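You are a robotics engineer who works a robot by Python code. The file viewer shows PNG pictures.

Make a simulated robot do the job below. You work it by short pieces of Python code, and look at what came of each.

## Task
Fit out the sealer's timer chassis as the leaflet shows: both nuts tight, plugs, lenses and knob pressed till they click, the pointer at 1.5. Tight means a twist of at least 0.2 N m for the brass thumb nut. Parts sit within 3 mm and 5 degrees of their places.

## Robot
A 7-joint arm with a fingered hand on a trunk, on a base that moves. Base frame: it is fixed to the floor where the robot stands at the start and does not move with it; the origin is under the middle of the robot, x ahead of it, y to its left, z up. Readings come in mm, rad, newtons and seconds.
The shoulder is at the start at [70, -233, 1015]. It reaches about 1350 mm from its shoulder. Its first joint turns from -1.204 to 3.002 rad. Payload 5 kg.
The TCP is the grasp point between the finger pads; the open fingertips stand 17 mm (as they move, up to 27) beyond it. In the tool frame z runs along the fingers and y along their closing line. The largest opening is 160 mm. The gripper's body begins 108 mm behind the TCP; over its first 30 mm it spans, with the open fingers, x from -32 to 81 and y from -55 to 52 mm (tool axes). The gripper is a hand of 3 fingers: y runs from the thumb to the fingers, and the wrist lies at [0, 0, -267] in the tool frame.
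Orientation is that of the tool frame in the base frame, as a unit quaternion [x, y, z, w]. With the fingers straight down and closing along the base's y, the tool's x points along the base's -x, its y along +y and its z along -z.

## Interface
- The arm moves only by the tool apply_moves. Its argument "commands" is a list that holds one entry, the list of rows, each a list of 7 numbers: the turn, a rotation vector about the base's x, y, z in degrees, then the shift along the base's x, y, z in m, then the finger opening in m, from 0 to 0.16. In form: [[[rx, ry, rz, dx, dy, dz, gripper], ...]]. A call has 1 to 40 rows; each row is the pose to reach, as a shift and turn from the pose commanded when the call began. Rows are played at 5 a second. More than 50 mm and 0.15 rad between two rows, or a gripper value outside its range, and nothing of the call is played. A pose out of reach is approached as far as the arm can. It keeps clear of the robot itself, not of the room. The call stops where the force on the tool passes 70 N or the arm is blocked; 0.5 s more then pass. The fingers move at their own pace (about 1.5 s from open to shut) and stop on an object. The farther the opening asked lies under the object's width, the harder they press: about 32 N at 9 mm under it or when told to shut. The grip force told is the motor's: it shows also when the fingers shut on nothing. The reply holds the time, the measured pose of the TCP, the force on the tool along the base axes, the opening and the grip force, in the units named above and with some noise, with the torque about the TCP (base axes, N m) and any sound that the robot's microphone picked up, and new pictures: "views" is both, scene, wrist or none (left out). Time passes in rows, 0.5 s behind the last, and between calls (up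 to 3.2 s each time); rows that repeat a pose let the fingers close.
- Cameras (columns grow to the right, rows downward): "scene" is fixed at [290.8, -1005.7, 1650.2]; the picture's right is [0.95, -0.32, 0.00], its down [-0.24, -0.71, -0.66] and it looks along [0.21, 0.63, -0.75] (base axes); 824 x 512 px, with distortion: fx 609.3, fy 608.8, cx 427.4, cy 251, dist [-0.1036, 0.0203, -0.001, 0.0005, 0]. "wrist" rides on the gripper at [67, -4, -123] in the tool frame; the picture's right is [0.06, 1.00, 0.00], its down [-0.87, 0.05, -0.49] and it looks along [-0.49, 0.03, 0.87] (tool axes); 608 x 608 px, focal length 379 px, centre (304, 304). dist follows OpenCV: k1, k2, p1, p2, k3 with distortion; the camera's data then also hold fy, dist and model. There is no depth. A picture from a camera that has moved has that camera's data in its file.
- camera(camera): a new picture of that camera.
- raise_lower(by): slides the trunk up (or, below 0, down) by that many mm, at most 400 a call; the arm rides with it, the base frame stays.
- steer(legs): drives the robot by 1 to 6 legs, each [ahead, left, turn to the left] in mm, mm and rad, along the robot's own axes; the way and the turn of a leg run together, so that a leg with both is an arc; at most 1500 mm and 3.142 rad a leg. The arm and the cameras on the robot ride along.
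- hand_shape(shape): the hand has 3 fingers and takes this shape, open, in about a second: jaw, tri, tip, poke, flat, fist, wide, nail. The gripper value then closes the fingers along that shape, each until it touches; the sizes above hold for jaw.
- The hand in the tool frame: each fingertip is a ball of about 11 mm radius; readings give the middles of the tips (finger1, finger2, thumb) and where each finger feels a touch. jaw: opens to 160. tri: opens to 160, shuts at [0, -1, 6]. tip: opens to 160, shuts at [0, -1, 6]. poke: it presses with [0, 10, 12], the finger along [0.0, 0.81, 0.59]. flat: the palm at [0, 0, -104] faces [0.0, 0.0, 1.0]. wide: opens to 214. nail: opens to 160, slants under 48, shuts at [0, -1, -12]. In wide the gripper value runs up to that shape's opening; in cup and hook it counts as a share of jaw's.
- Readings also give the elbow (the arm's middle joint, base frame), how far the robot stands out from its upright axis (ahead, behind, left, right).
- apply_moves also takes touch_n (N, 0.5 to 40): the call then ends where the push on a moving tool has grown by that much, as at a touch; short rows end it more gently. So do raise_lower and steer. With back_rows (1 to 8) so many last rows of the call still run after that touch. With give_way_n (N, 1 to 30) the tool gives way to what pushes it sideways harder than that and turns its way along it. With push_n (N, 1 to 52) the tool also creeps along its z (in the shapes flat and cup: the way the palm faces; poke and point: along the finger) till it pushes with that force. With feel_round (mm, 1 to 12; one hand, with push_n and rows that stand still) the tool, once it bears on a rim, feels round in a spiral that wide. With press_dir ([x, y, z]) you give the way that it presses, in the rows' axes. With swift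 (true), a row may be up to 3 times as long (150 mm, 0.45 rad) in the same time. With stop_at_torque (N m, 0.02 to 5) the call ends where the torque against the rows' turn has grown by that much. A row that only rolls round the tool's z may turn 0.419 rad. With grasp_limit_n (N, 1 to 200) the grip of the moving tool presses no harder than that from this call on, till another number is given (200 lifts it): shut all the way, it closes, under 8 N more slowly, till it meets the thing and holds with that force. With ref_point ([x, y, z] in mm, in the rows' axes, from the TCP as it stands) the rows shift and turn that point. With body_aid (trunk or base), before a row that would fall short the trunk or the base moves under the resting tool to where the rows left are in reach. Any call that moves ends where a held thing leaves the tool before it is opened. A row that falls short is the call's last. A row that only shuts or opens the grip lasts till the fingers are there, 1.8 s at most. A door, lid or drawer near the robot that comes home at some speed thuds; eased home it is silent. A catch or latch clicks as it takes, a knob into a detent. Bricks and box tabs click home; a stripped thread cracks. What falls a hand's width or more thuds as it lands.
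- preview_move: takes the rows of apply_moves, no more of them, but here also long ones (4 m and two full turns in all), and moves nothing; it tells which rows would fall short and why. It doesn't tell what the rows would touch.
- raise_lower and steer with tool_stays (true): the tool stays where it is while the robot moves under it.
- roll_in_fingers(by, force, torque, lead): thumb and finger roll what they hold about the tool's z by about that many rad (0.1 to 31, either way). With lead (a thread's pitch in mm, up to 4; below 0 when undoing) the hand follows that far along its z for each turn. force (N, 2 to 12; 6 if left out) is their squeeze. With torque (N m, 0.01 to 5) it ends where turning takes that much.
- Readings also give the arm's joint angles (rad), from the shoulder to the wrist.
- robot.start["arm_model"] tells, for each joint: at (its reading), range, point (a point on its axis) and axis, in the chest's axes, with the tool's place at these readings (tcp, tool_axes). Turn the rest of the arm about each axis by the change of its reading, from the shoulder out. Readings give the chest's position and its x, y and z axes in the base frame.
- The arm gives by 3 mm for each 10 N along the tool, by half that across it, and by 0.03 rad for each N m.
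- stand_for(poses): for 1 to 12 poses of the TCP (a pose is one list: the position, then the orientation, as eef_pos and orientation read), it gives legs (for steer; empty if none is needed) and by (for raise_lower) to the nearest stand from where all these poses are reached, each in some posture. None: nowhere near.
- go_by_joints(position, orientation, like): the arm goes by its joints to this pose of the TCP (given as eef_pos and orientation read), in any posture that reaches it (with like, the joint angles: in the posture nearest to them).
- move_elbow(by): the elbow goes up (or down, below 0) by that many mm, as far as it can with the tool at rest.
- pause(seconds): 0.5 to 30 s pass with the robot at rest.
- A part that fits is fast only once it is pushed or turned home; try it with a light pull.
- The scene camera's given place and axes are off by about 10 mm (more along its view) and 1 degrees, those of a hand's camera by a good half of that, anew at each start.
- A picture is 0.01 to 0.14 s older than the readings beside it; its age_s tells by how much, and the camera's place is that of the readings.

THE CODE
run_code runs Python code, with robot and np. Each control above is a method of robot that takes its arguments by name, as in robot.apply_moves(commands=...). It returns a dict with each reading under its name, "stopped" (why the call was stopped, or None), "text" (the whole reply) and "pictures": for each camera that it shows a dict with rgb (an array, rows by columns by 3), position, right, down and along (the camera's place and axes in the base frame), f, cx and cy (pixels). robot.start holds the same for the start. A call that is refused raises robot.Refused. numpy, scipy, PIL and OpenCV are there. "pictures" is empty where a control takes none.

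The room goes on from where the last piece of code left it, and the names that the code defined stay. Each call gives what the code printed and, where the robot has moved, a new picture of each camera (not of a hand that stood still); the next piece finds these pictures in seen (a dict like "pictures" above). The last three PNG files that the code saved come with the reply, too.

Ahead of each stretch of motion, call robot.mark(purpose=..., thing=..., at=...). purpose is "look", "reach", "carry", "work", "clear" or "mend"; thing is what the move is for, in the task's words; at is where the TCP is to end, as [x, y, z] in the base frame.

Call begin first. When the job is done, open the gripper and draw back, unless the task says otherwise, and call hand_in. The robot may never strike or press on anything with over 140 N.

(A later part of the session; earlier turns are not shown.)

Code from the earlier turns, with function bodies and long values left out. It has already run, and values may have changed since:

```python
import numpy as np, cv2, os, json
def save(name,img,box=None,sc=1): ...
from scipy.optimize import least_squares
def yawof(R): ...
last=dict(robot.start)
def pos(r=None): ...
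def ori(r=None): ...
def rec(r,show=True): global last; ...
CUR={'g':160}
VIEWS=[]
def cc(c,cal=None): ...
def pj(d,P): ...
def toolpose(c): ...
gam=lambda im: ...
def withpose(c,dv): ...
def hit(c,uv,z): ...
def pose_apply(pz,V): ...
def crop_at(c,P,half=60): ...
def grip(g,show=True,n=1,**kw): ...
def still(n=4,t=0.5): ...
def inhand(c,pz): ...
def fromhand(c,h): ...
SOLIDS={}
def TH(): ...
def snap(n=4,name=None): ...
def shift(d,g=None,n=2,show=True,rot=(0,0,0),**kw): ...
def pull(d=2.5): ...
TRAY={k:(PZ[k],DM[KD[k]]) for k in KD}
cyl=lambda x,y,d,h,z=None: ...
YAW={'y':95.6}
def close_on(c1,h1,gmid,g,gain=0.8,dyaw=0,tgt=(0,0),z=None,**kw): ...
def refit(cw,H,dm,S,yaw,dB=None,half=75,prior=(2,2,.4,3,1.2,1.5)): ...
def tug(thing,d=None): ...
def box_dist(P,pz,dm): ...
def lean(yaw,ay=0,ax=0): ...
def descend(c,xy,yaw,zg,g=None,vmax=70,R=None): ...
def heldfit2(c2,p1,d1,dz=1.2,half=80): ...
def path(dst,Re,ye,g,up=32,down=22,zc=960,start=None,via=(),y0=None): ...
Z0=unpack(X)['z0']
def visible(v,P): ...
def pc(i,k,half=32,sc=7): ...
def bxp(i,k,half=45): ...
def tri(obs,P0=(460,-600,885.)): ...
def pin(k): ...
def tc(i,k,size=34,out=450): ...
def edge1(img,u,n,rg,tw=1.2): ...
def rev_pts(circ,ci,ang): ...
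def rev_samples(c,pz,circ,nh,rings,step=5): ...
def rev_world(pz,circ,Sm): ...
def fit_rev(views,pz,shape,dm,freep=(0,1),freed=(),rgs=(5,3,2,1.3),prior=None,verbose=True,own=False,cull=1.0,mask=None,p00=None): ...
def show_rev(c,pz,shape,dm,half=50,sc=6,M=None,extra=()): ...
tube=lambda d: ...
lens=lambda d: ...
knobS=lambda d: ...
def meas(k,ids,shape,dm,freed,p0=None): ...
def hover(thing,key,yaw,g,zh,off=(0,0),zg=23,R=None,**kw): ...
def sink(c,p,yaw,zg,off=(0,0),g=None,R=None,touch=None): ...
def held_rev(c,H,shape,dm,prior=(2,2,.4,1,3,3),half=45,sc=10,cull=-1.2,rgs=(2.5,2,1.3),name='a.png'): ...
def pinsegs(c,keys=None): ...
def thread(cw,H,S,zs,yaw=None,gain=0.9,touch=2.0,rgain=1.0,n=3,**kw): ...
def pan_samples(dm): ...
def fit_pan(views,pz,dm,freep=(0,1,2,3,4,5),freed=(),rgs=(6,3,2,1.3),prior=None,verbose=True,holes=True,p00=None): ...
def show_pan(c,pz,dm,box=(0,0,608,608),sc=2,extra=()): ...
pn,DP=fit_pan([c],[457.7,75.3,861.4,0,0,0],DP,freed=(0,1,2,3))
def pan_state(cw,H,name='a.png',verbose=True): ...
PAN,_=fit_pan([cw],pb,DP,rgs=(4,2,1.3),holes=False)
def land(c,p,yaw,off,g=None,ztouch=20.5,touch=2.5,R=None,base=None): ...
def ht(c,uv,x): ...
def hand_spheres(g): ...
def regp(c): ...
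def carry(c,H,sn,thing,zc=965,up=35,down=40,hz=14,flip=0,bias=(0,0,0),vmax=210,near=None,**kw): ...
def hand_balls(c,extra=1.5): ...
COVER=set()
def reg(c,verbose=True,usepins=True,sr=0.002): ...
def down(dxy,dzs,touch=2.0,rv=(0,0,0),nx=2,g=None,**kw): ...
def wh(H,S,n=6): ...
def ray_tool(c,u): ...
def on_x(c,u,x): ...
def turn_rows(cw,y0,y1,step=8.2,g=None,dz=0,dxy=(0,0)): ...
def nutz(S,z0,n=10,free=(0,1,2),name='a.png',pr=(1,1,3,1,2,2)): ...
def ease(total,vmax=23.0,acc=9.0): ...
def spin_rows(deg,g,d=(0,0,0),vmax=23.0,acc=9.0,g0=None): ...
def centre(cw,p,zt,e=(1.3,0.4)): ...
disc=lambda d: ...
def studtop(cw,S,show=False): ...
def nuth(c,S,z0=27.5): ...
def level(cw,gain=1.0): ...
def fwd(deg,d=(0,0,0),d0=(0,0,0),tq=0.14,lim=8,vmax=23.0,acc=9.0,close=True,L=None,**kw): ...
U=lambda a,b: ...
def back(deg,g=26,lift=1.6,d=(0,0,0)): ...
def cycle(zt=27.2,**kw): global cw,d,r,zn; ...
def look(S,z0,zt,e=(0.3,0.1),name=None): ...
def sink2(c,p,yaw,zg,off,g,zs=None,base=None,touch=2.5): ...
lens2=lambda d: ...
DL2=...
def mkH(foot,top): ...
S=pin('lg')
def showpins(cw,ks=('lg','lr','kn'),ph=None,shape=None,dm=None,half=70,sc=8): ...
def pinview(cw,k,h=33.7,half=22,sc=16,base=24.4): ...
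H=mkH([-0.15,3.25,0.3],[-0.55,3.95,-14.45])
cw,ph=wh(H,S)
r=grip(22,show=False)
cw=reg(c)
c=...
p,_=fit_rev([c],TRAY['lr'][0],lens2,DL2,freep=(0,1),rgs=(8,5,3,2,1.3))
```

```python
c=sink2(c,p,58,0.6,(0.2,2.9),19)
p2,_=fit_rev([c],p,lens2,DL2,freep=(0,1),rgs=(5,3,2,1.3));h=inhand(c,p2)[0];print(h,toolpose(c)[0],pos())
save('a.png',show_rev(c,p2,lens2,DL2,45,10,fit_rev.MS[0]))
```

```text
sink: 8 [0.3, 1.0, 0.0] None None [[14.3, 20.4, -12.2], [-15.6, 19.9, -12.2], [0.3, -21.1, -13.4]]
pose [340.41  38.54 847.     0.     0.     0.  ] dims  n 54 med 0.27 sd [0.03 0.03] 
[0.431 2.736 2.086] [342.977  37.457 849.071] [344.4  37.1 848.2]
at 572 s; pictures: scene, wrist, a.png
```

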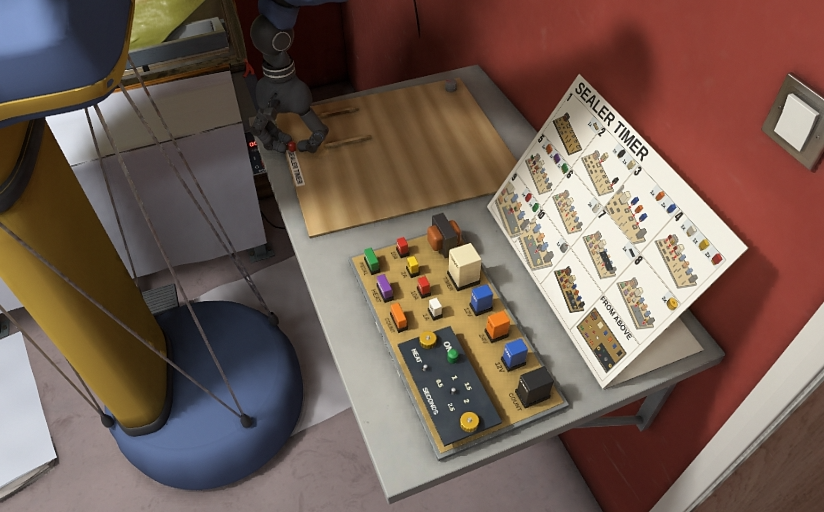

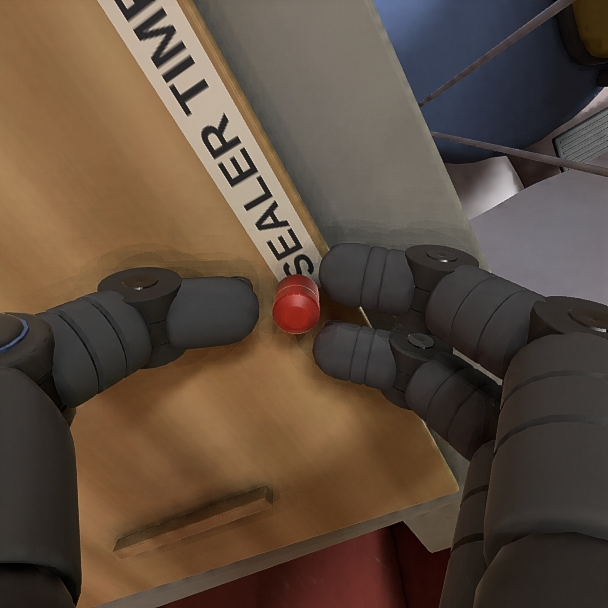

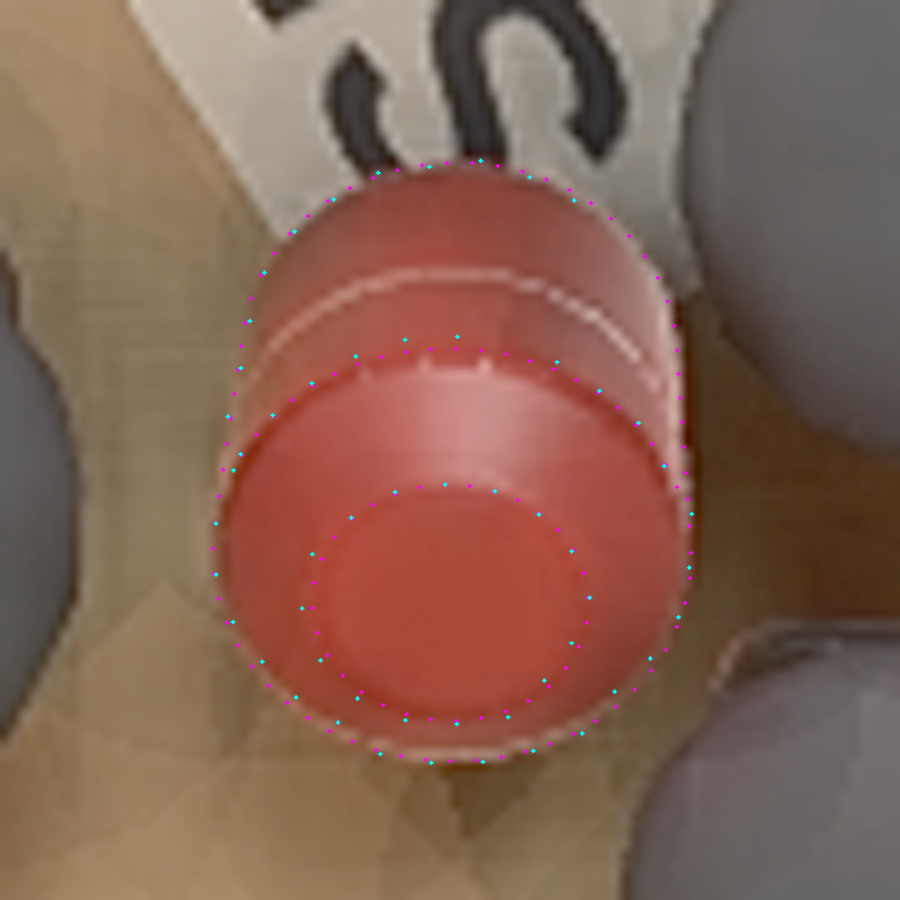

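```python
rows=[[0,0,0,0,0,-0.0012,0.014],[0,0,0,0,0,-0.0012,0.0]]
r=robot.apply_moves(commands=[rows],grasp_limit_n=7);rec(r,False);CUR['g']=0
print(r['contact_force'],r['grip_width'],r['grip_force'],r.get('touch'),r['stopped'],r['fingertips'],pos())
if r['grip_force']>4.5 and r.get('touch') and all(t is not None for t in r['touch']):
    robot.mark(purpose='carry',thing='red lens',at=[float(v) for v in pin('lr')+[0,0,26]])
    r=shift([0,0,22],n=3,show=False);print(r['contact_force'],r['grip_width'],r['grip_force'],r.get('touch'),r['stopped'],r['fingertips'])
    c=snap(12);H0=mkH([0,3,0.8],[0,3,-14])
    H,ph=held_rev(c,H0,lens2,DL2,prior=(2,2,.3,1,4,4),half=40,sc=11,rgs=(4,3,2,1.3));print(ph)
```

```text
[0.2, 0.3, 0.2] 3.7 4.5 [[7.3, 6.3, -12.2], [-5.7, 7.7, -11.4], [0.3, -5.2, -12.4]] None [[14.6, 11.9, -12.0], [-14.3, 9.8, -12.1], [-0.4, -16.5, -13.0]] [344.   38.  848.1]
at 573 s; pictures: scene, wrist
```

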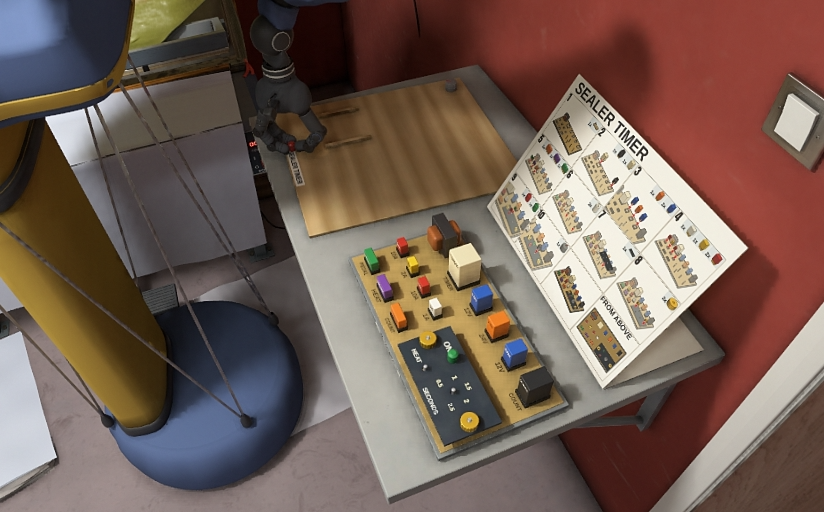

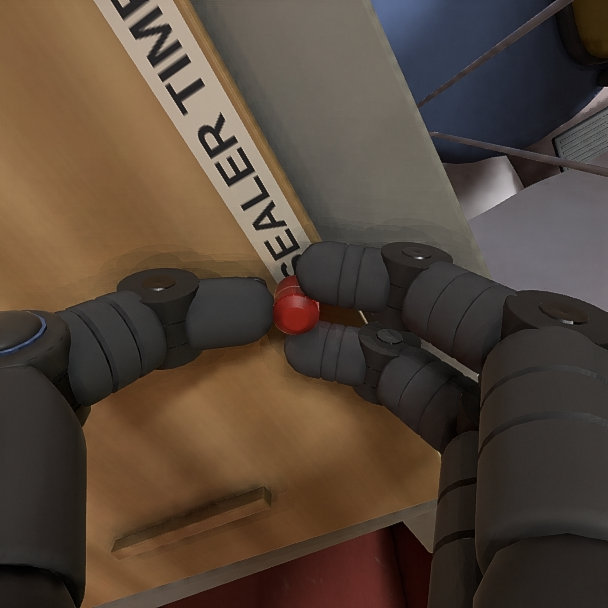

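```python
robot.mark(purpose='carry',thing='red lens',at=[float(v) for v in pin('lr')+[0,0,26]])
r=shift([0,0,22],n=3,show=False,grasp_limit_n=8);print(r['contact_force'],r['grip_width'],r['grip_force'],r.get('touch'),r['stopped'],r['fingertips'])
c=snap(12);H0=mkH([0.5,3,0.8],[0.5,3,-14])
H,ph=held_rev(c,H0,lens2,DL2,prior=(2,2,.3,1,4,4),half=40,sc=11,rgs=(4,3,2,1.3));print(ph)
```

```text
[0.1, 0.1, 0.1] 2.9 7.1 [[7.4, 6.9, -11.5], [-7.2, 7.3, -11.4], [1.1, -3.1, -13.3]] None [[14.6, 11.9, -12.0], [-14.3, 9.8, -12.1], [0.5, -13.2, -14.4]]
pose [ 342.35   39.85  868.81 -121.99    1.42    1.04] dims  n 23 med 0.22 sd [0.19 0.16 0.28 0.43 0.53] 
in hand foot [0.01 3.17 1.06] top [  0.3    3.62 -13.67] tilt [1.4 1. ]
[ 342.353   39.847  868.81  -121.992    1.423    1.035]
at 574 s; pictures: scene, wrist, a.png
```

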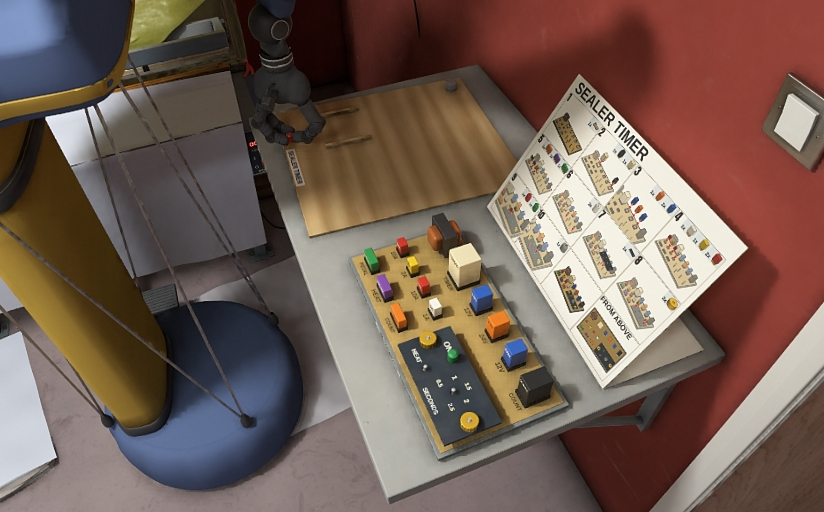

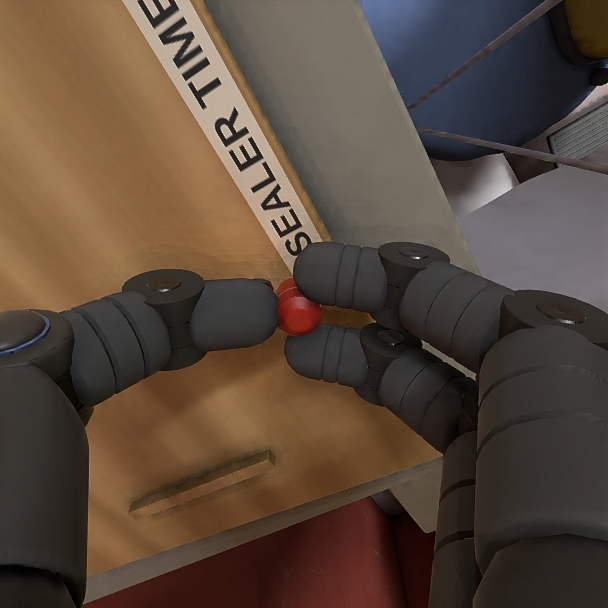

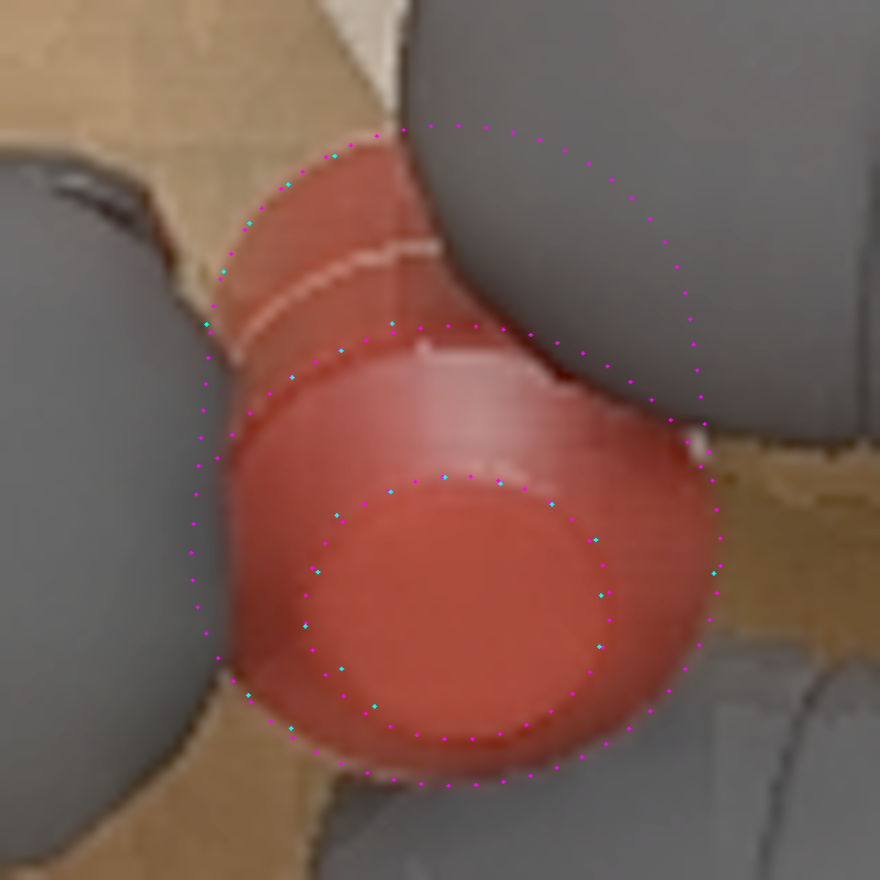

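```python
H=mkH([0.05,3.2,0.8],[0.2,3.6,-13.9])
S=pin('lr');HELD=(H,np.array([16,16,0,18.]));TRAY.pop('lr',None)
ph=fromhand(c,H);flip=ph[3]+(54-yawof(toolpose(c)[1]))-TH();print(flip,ph)
r=carry(c,H,S,'red lens',zc=932,up=16,down=24,hz=33.7+9,flip=flip,slow=(4,3,2),minc=3,skip=('c_panel','p_lr','t_dowel'),near=54)
c=still(8);cw=reg(c);ph=fromhand(cw,H);print(ph[:3]-S,ph[3:],last['joint angles'],last['grip_force'],last['fingertips'],pos(),toolpose(cw)[0])
save('a.png',showpins(cw,ph=ph,shape=lens2,dm=DL2,half=50,sc=11))
save('b.png',np.hstack([pinview(cw,'kn'),pinview(cw,'s1',40,base=36.2)]))
```

```text
-130.1092989469493 [ 342.307   39.831  869.071 -121.988    1.219    0.492]
21 rows [('c_on_lg', 13.0), ('c_on_nut1', 15.6), ('p_s1', 21.2)] every row is in reach
reg n 42 pins 10 dv [-0.04  0.15 -0.12  1.5  -0.77 -0.38] sd [0.07 0.08 0.17] med 0.16
[-1.647 -2.542 39.387] [-126.389    0.219   -0.095] [1.485, 1.337, -2.059, 1.965, -1.061, -0.22, -0.422] 8.1 [[15.0, 11.2, -11.9], [-15.2, 9.4, -11.7], [0.5, -13.2, -14.4]] [ 432.4 -573.8  894.2] [ 431.825 -574.127  892.831]
at 580 s; pictures: scene, wrist, a.png, b.png
```

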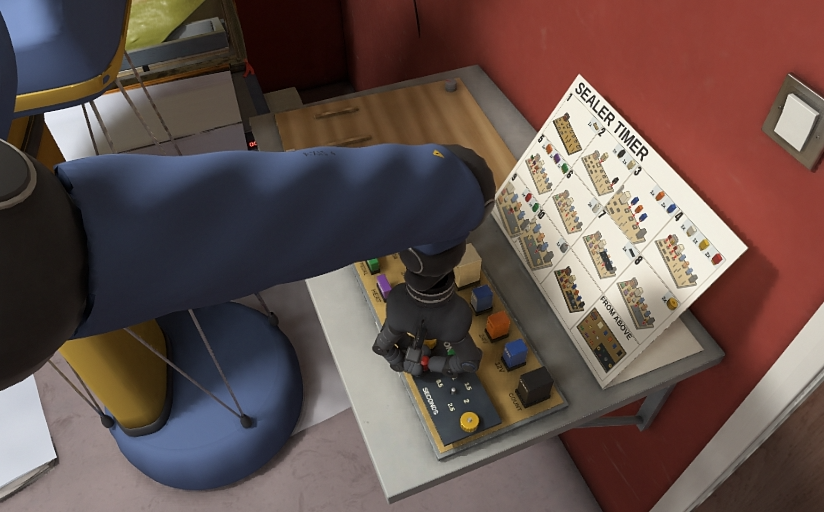

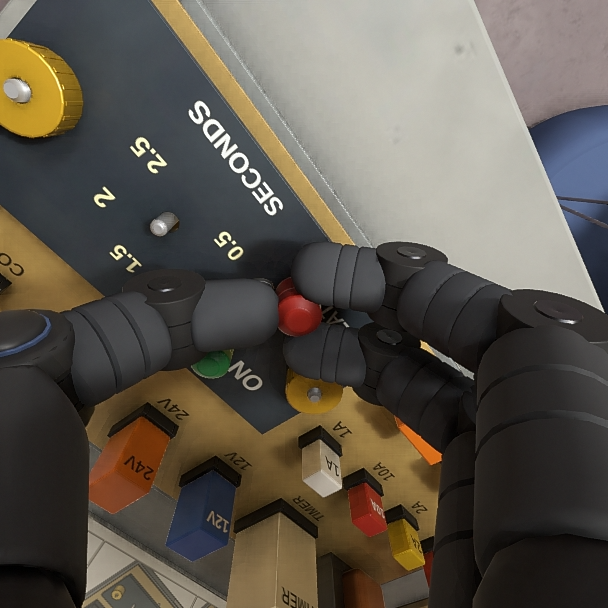

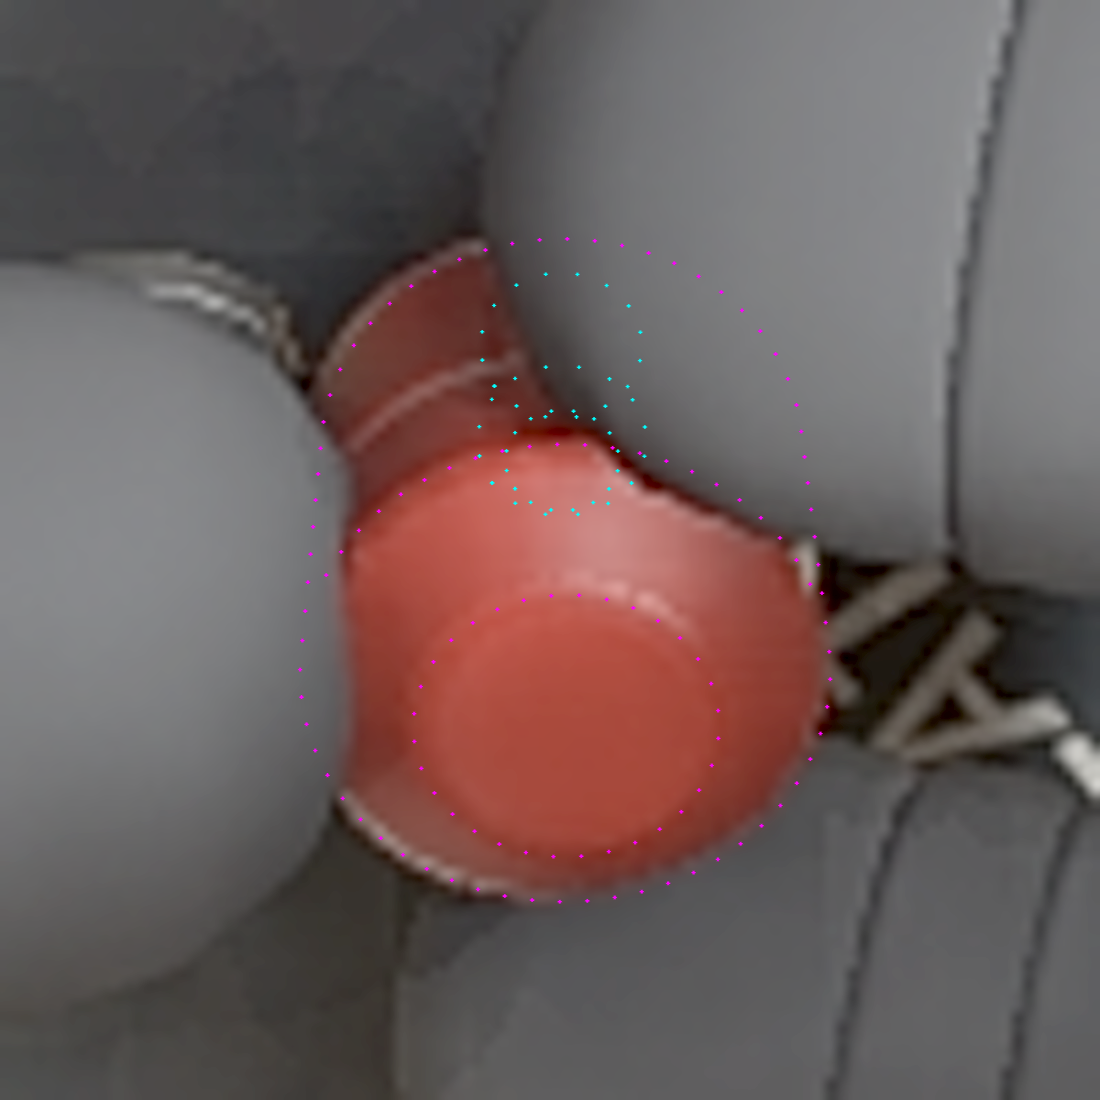

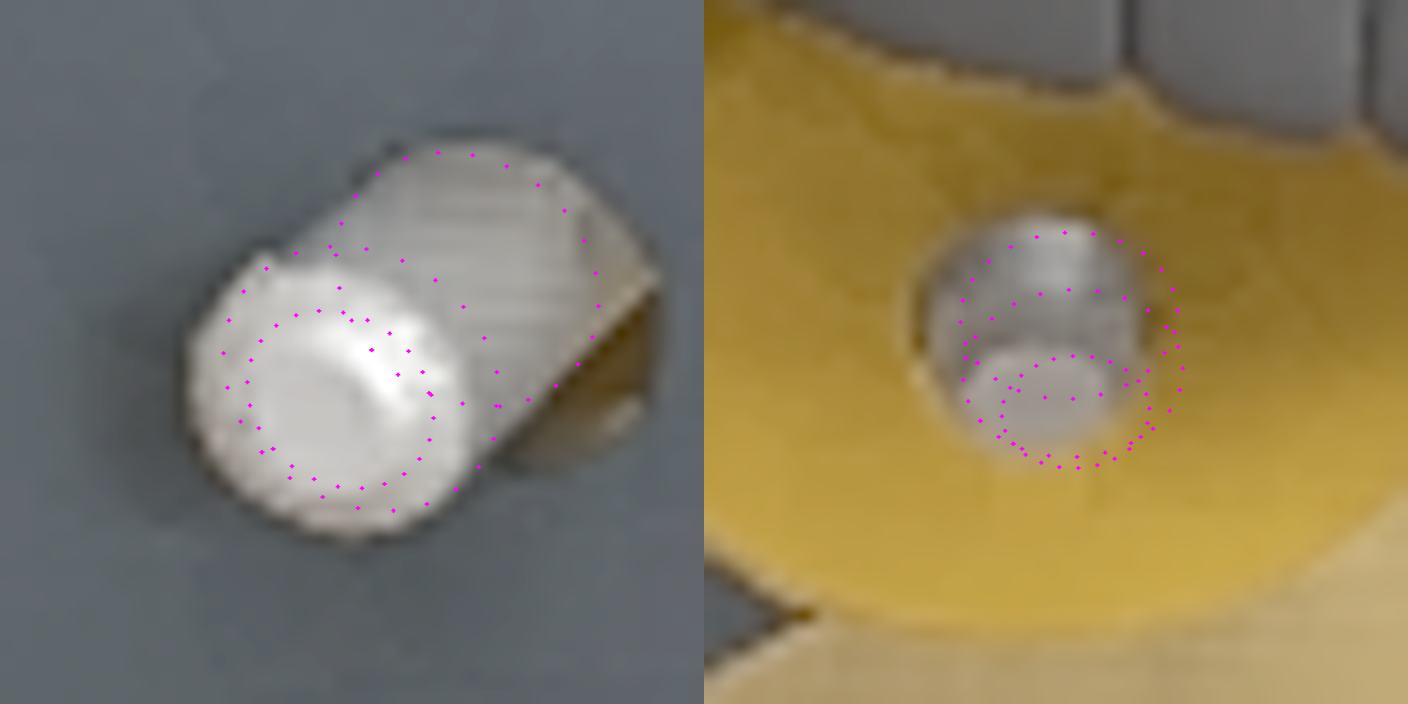

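```python
save('a.png',np.hstack([pinview(cw,'s2',40,half=18,base=36.2,sc=18),pinview(cw,'kn',half=18,sc=18),pinview(cw,'s1',40,half=18,base=36.2,sc=18)]))
for k,h in (('s2',40),('kn',33.7),('s1',40)): print(k,crop_at(cw,pin(k)+[0,0,h-2],18))
import dis
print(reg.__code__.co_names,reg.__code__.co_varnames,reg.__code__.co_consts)
```

```text
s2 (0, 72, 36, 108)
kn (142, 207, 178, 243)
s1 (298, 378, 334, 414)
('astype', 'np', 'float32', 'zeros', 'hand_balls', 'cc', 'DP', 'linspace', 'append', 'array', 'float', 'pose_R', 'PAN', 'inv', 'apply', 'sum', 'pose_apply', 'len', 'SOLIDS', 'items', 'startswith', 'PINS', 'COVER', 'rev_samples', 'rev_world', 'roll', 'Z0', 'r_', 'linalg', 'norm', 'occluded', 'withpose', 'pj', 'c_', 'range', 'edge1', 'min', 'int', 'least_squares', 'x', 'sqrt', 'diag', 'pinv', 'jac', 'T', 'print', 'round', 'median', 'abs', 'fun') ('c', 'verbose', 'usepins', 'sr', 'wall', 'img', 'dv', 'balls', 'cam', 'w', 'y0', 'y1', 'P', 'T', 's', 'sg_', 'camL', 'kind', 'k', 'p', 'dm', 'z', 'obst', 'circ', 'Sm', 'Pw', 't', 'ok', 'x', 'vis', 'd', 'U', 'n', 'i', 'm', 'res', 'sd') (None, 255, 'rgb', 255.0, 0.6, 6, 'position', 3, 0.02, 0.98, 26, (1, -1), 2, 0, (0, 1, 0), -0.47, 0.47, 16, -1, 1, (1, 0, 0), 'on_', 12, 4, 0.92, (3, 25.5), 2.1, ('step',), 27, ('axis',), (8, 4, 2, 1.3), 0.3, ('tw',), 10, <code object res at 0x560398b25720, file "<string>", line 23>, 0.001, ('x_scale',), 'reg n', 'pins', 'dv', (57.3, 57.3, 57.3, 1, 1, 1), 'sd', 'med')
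at 580 s; pictures: a.png
```

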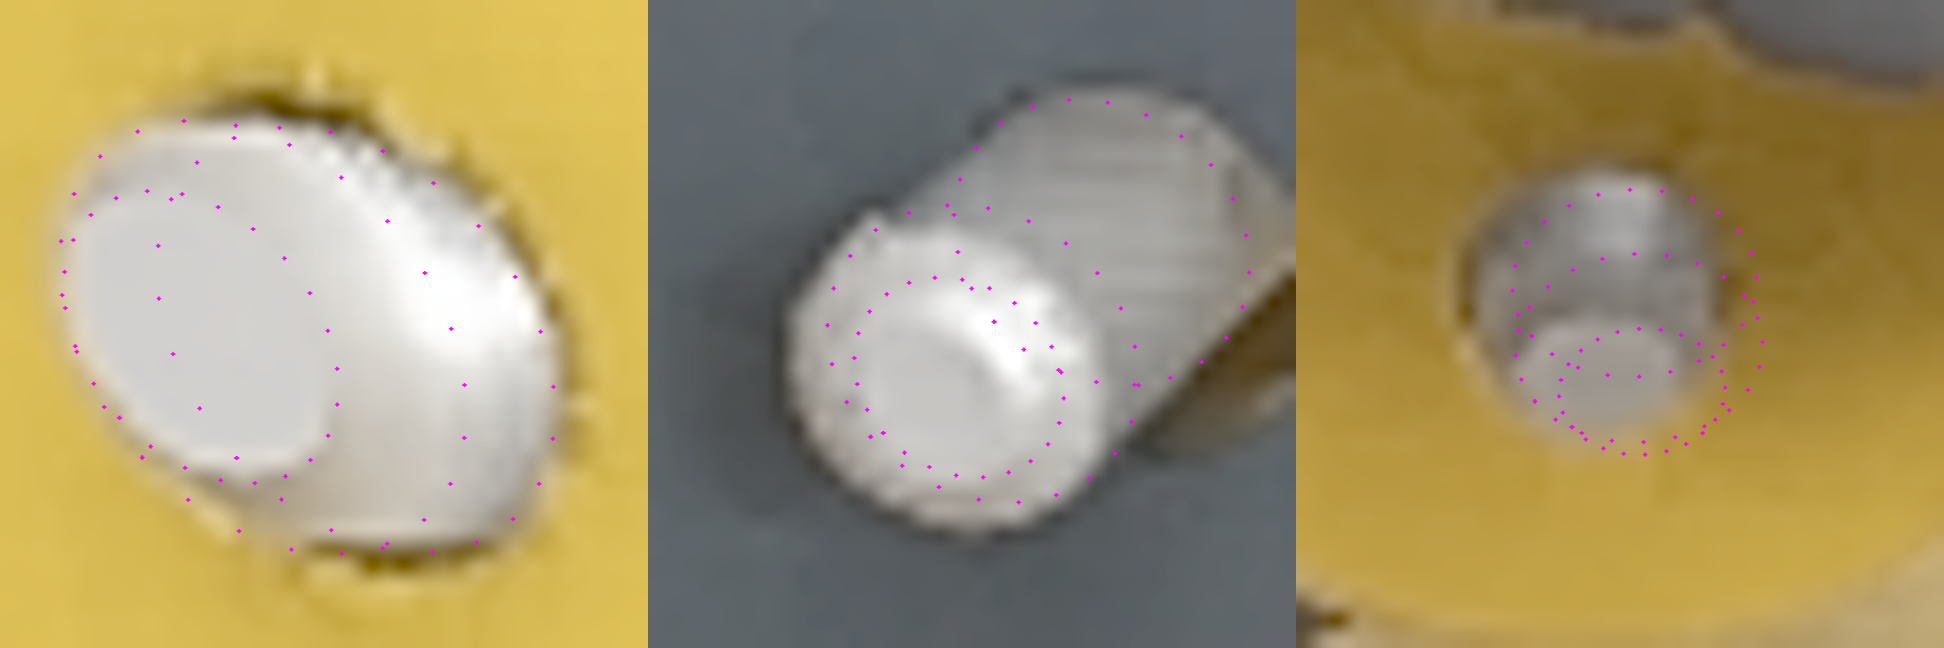

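```python
def resolve(c,pts,prior=(0.15,0.15,0.5,3,3,1.5),verbose=True):
    def res(x):
        d=cc(withpose(c,x));return np.r_[np.concatenate([(pj(d,P)[0]-np.array(u))/sg for P,u,sg in pts]),x/(np.array(prior)*[1/57.3,1/57.3,1/57.3,1,1,1])]
    s=least_squares(res,np.zeros(6),x_scale=[.001]*3+[1]*3)
    if verbose: print('resolve',(s.x*[57.3,57.3,57.3,1,1,1]).round(2),s.fun[:-6].round(1))
    return withpose(c,s.x)
cu=lambda bx,a,b,sc:(bx[0]+(a+.5)/sc-.5,bx[1]+(b+.5)/sc-.5)
corn=[pose_apply(PAN,np.array([[sx*DP[0]/2,y,0]]))[0] for sx in(1,-1) for y in DP[1:3]];print([pj(cc(cw),P)[0].round(1) for P in corn])
bx=(245,415,281,451);im=np.ascontiguousarray(gam(cv2.resize(cw['rgb'][bx[1]:bx[3],bx[0]:bx[2]],None,fx=18,fy=18,interpolation=cv2.INTER_CUBIC)))
u=(pj(cc(cw),corn[1])[0]-bx[:2]+.5)*18-.5;cv2.circle(im,tuple(u.astype(int).tolist()),4,(255,0,255),-1)
save('a.png',np.hstack([im,cv2.resize(show_pan(cw,PAN,DP) if False else im,(648,648))]))
```

```text
[array([-75.6, 138.3]), array([263. , 435.2]), array([ 95.6, -74.3]), array([412.9, 350. ])]
at 580 s; pictures: a.png
```

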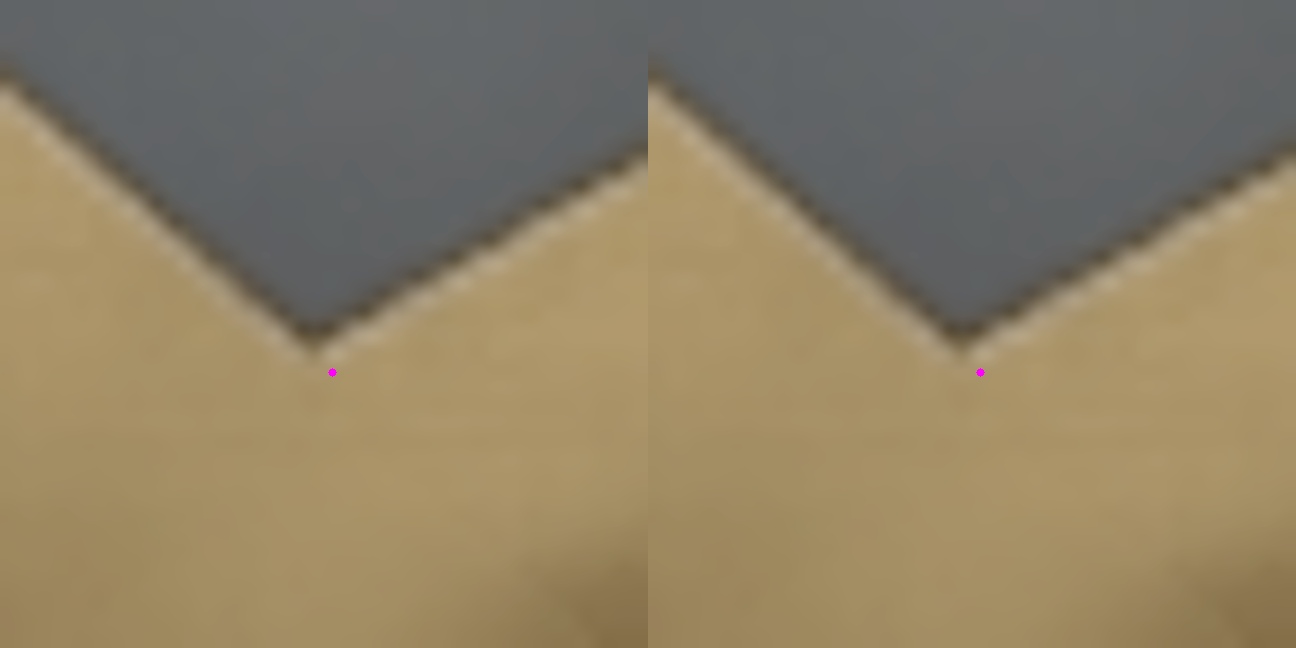

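```python
pts=[(pin('s2')+[0,0,40],cu((0,72),198,333,18),0.5),(pin('s1')+[0,0,40],cu((298,378),302,375,18),0.4),(corn[1],cu((245,415),313,353,18),0.4)]
cw2=resolve(cw,pts,prior=(0.12,0.12,0.2,2,2,1.5));ph=fromhand(cw2,H);print(ph[:3]-S,toolpose(cw2)[0],pos())
bias=toolpose(cw2)[0]-toolpose(cw)[0];print('bias',bias)
e=S-ph[:3]
r=down(e[:2]*0.65,[0.8,2,3,3.6],touch=2.0,nx=3)
cw,ph=wh(H,S)
save('a.png',np.hstack([pinview(cw,'s2',40,half=18,base=36.2,sc=18),pinview(cw,'kn',half=18,sc=18),pinview(cw,'s1',40,half=18,base=36.2,sc=18)]))
for k,h in (('s2',40),('kn',33.7),('s1',40)): print(k,crop_at(cw,pin(k)+[0,0,h-2],18))
```

```text
resolve [-0.04 -0.03  0.09 -0.65  0.34  0.79] [-0.2  0.3  1.2 -0.3 -1.1  0. ]
[-2.301 -2.208 40.176] [ 431.173 -573.788  893.622] [ 432.4 -573.8  894.2]
bias [-0.652  0.339  0.791]
down: [0.4, 0.7, 0.4] [0.04, -0.01, 0.01] None None 2.2 8.0 [434.4, -572.0, 891.0]
   off [-0.13  0.72 37.18] tilt [ 0.4 -0.1] | cam [ 433.34 -570.87  890.63] rd [ 434.4 -572.   891. ] tool tilt [-1.4  0.2]
s2 (0, 57, 36, 93)
kn (137, 199, 173, 235)
s1 (297, 375, 333, 411)
at 581 s; pictures: scene, wrist, a.png
```

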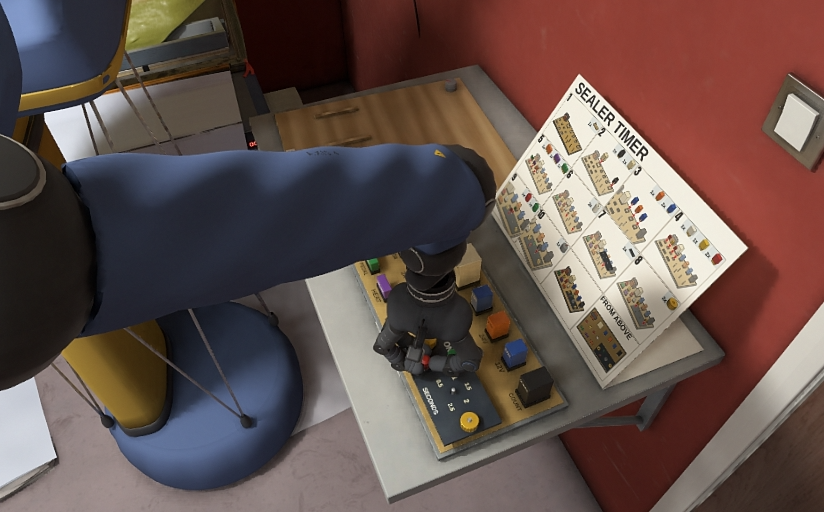

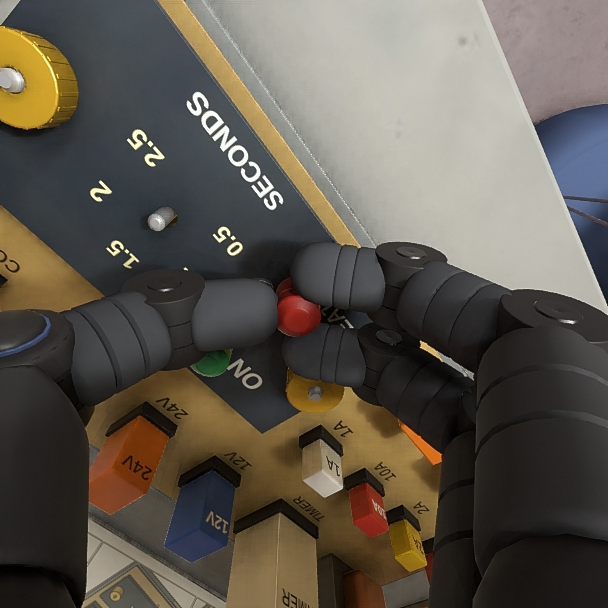

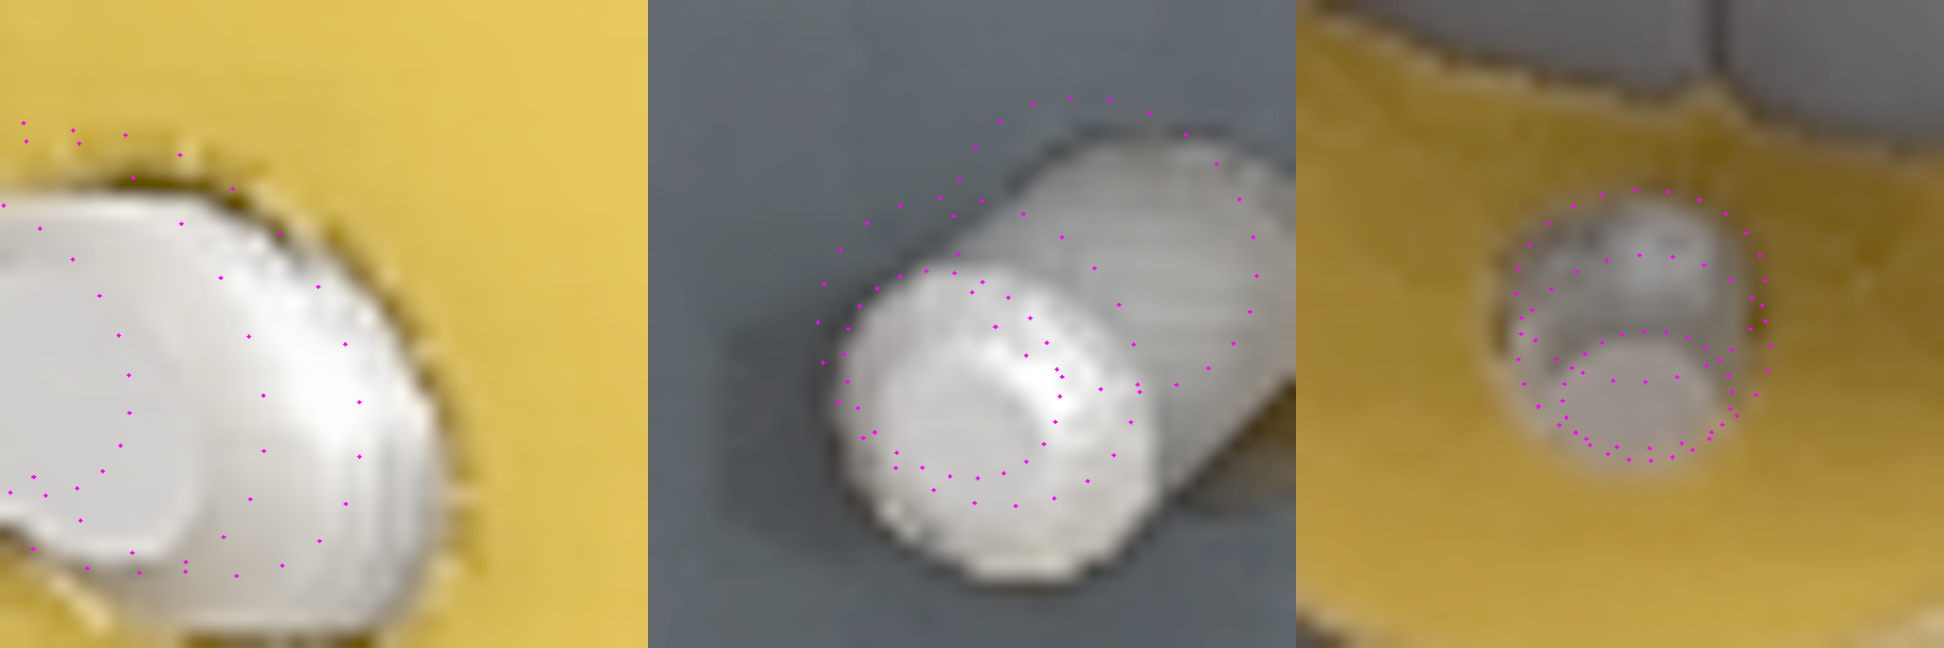

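```python
def track(cref,c,P3,hw=9,rg=14,init=None,verbose=True,prior=(0.12,0.12,0.25,4,4,4)):
    "cref: registered view; P3: world points with texture; returns c registered"
    g0=cv2.cvtColor(cref['rgb'].astype(np.float32),cv2.COLOR_RGB2GRAY);g1=cv2.cvtColor(c['rgb'].astype(np.float32),cv2.COLOR_RGB2GRAY);cur=c if init is None else init
    for it in range(2):
        pts=[];d0=cc(cref);d1=cc(cur)
        for P in P3:
            u1=pj(d1,P)[0]
            if min(u1.min(),608-u1.max())<hw+4: continue
            ui=np.round(u1).astype(int);uu,vv=np.meshgrid(np.arange(-hw,hw+1)+ui[0],np.arange(-hw,hw+1)+ui[1])
            V=np.array(d1['along'])+np.array(d1['right'])*((uu-d1['cx'])/d1['f'])[...,None]+np.array(d1['down'])*((vv-d1['cy'])/d1['f'])[...,None]
            W=d1['position']+V*((P[2]-d1['position'][2])/V[...,2])[...,None];U0=pj(d0,W.reshape(-1,3)).reshape(2*hw+1,2*hw+1,2).astype(np.float32)
            if U0.min()<0 or U0.max()>607: continue
            T=cv2.remap(g0,U0[...,0],U0[...,1],cv2.INTER_CUBIC);r_=rg if it==0 else 3
            x0,y0=max(0,ui[0]-hw-r_),max(0,ui[1]-hw-r_);sub=g1[y0:ui[1]+hw+r_+1,x0:ui[0]+hw+r_+1];M=cv2.matchTemplate(sub,T,cv2.TM_CCOEFF_NORMED);j,i=np.unravel_index(M.argmax(),M.shape)
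            if M.max()<0.85 or not(0<i<M.shape[1]-1 and 0<j<M.shape[0]-1): continue
            q=lambda a,b,c_:0.5*(a-c_)/(a-2*b+c_)
            pts.append((P,u1+[x0+i+hw+q(*M[j,i-1:i+2])-ui[0],y0+j+hw+q(*M[j-1:j+2,i])-ui[1]],0.25))
        cur=resolve(c,pts,prior,verbose=verbose and it==1)
    return cur
ZP=Z0+24.4
feat=[hit(cw2,u,ZP) for u in ((147,155),(104,197),(127,258),(229,245),(205,112),(235,160),(268,205),(246,377),(262,432))]+[pin('s1')+[0,0,40],pin('s2')+[0,0,40]]
cw=track(cw2,VIEWS[-1],feat);ph=fromhand(cw,H);print(ph[:3]-S,toolpose(cw)[0],pos())
save('a.png',np.hstack([pinview(cw,'s2',40,half=18,base=36.2,sc=18),pinview(cw,'kn',half=18,sc=18),pinview(cw,'s1',40,half=18,base=36.2,sc=18)]))
```

```text
resolve [-0.01  0.03 -0.12 -1.36 -1.05  0.39] [-0.1  0.  -0.2  0.   0.2 -0.1  0.2 -0.  -0.1 -0.   0.2 -0.1  0.1  0.1  0.   0.1  0.2 -0.2 -0.4  0.2]
[-0.713 -0.202 38.188] [ 432.76  -571.783  891.637] [ 434.4 -572.   891. ]
at 581 s; pictures: a.png
```

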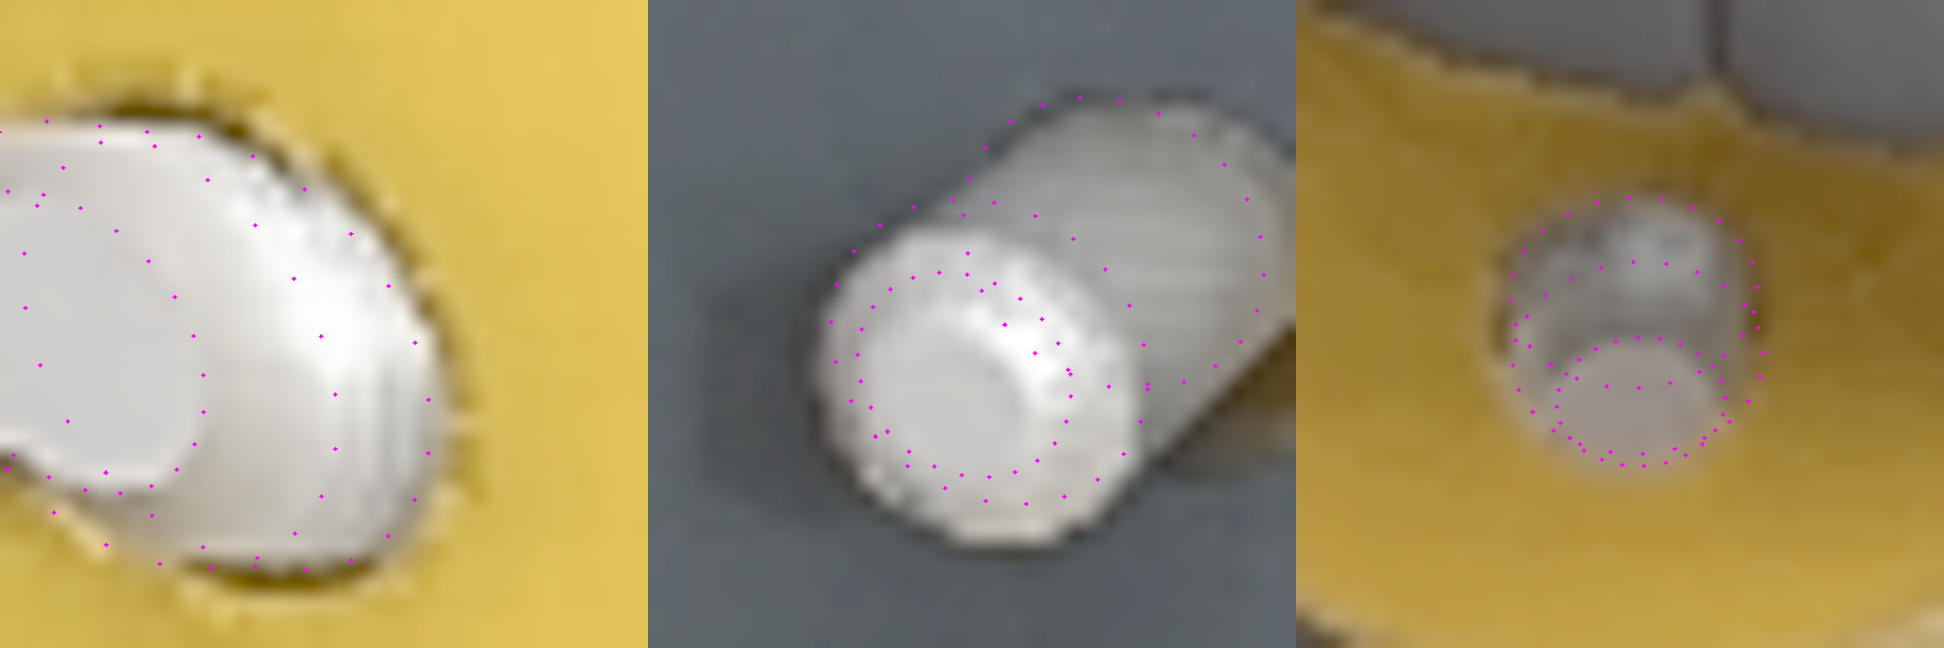

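```python
robot.mark(purpose='work',thing='press the red lens till it clicks',at=[float(v) for v in pos()-[0,0,13]])
r=down((0.15,0.05),[1,2.4,3.8,5.2,6.7,8.3,9.9,11.4,12.8,14,15],touch=3.5,nx=2)
c=snap(6);cw=track(cw2,c,feat);ph=fromhand(cw,H);print(ph[:3]-S,toolpose(cw)[0],pos())
save('a.png',showpins(cw,ph=ph,shape=lens2,dm=DL2,half=50,sc=11))
```

```text
down: [1.6, -1.4, -0.7] [-0.03, 0.02, 0.0] snap stopped in row 11: the force on the tool changed by as much as was asked; the commanded pose now lies on the row's line, as far along as the tool got 0.9 8.2 [434.8, -569.6, 879.0]
resolve [-0.06  0.02 -0.02  0.28 -0.89  0.03] [-0.1  0.  -0.3  0.   0.2 -0.1  0.1  0.2 -0.1 -0.   0.2  0.   0.2  0.1  0.1 -0.  -0.1 -0.2]
[ 0.376  0.621 25.275] [ 433.849 -570.96   878.724] [ 434.8 -569.6  879. ]
at 584 s; pictures: scene, wrist, a.png
```

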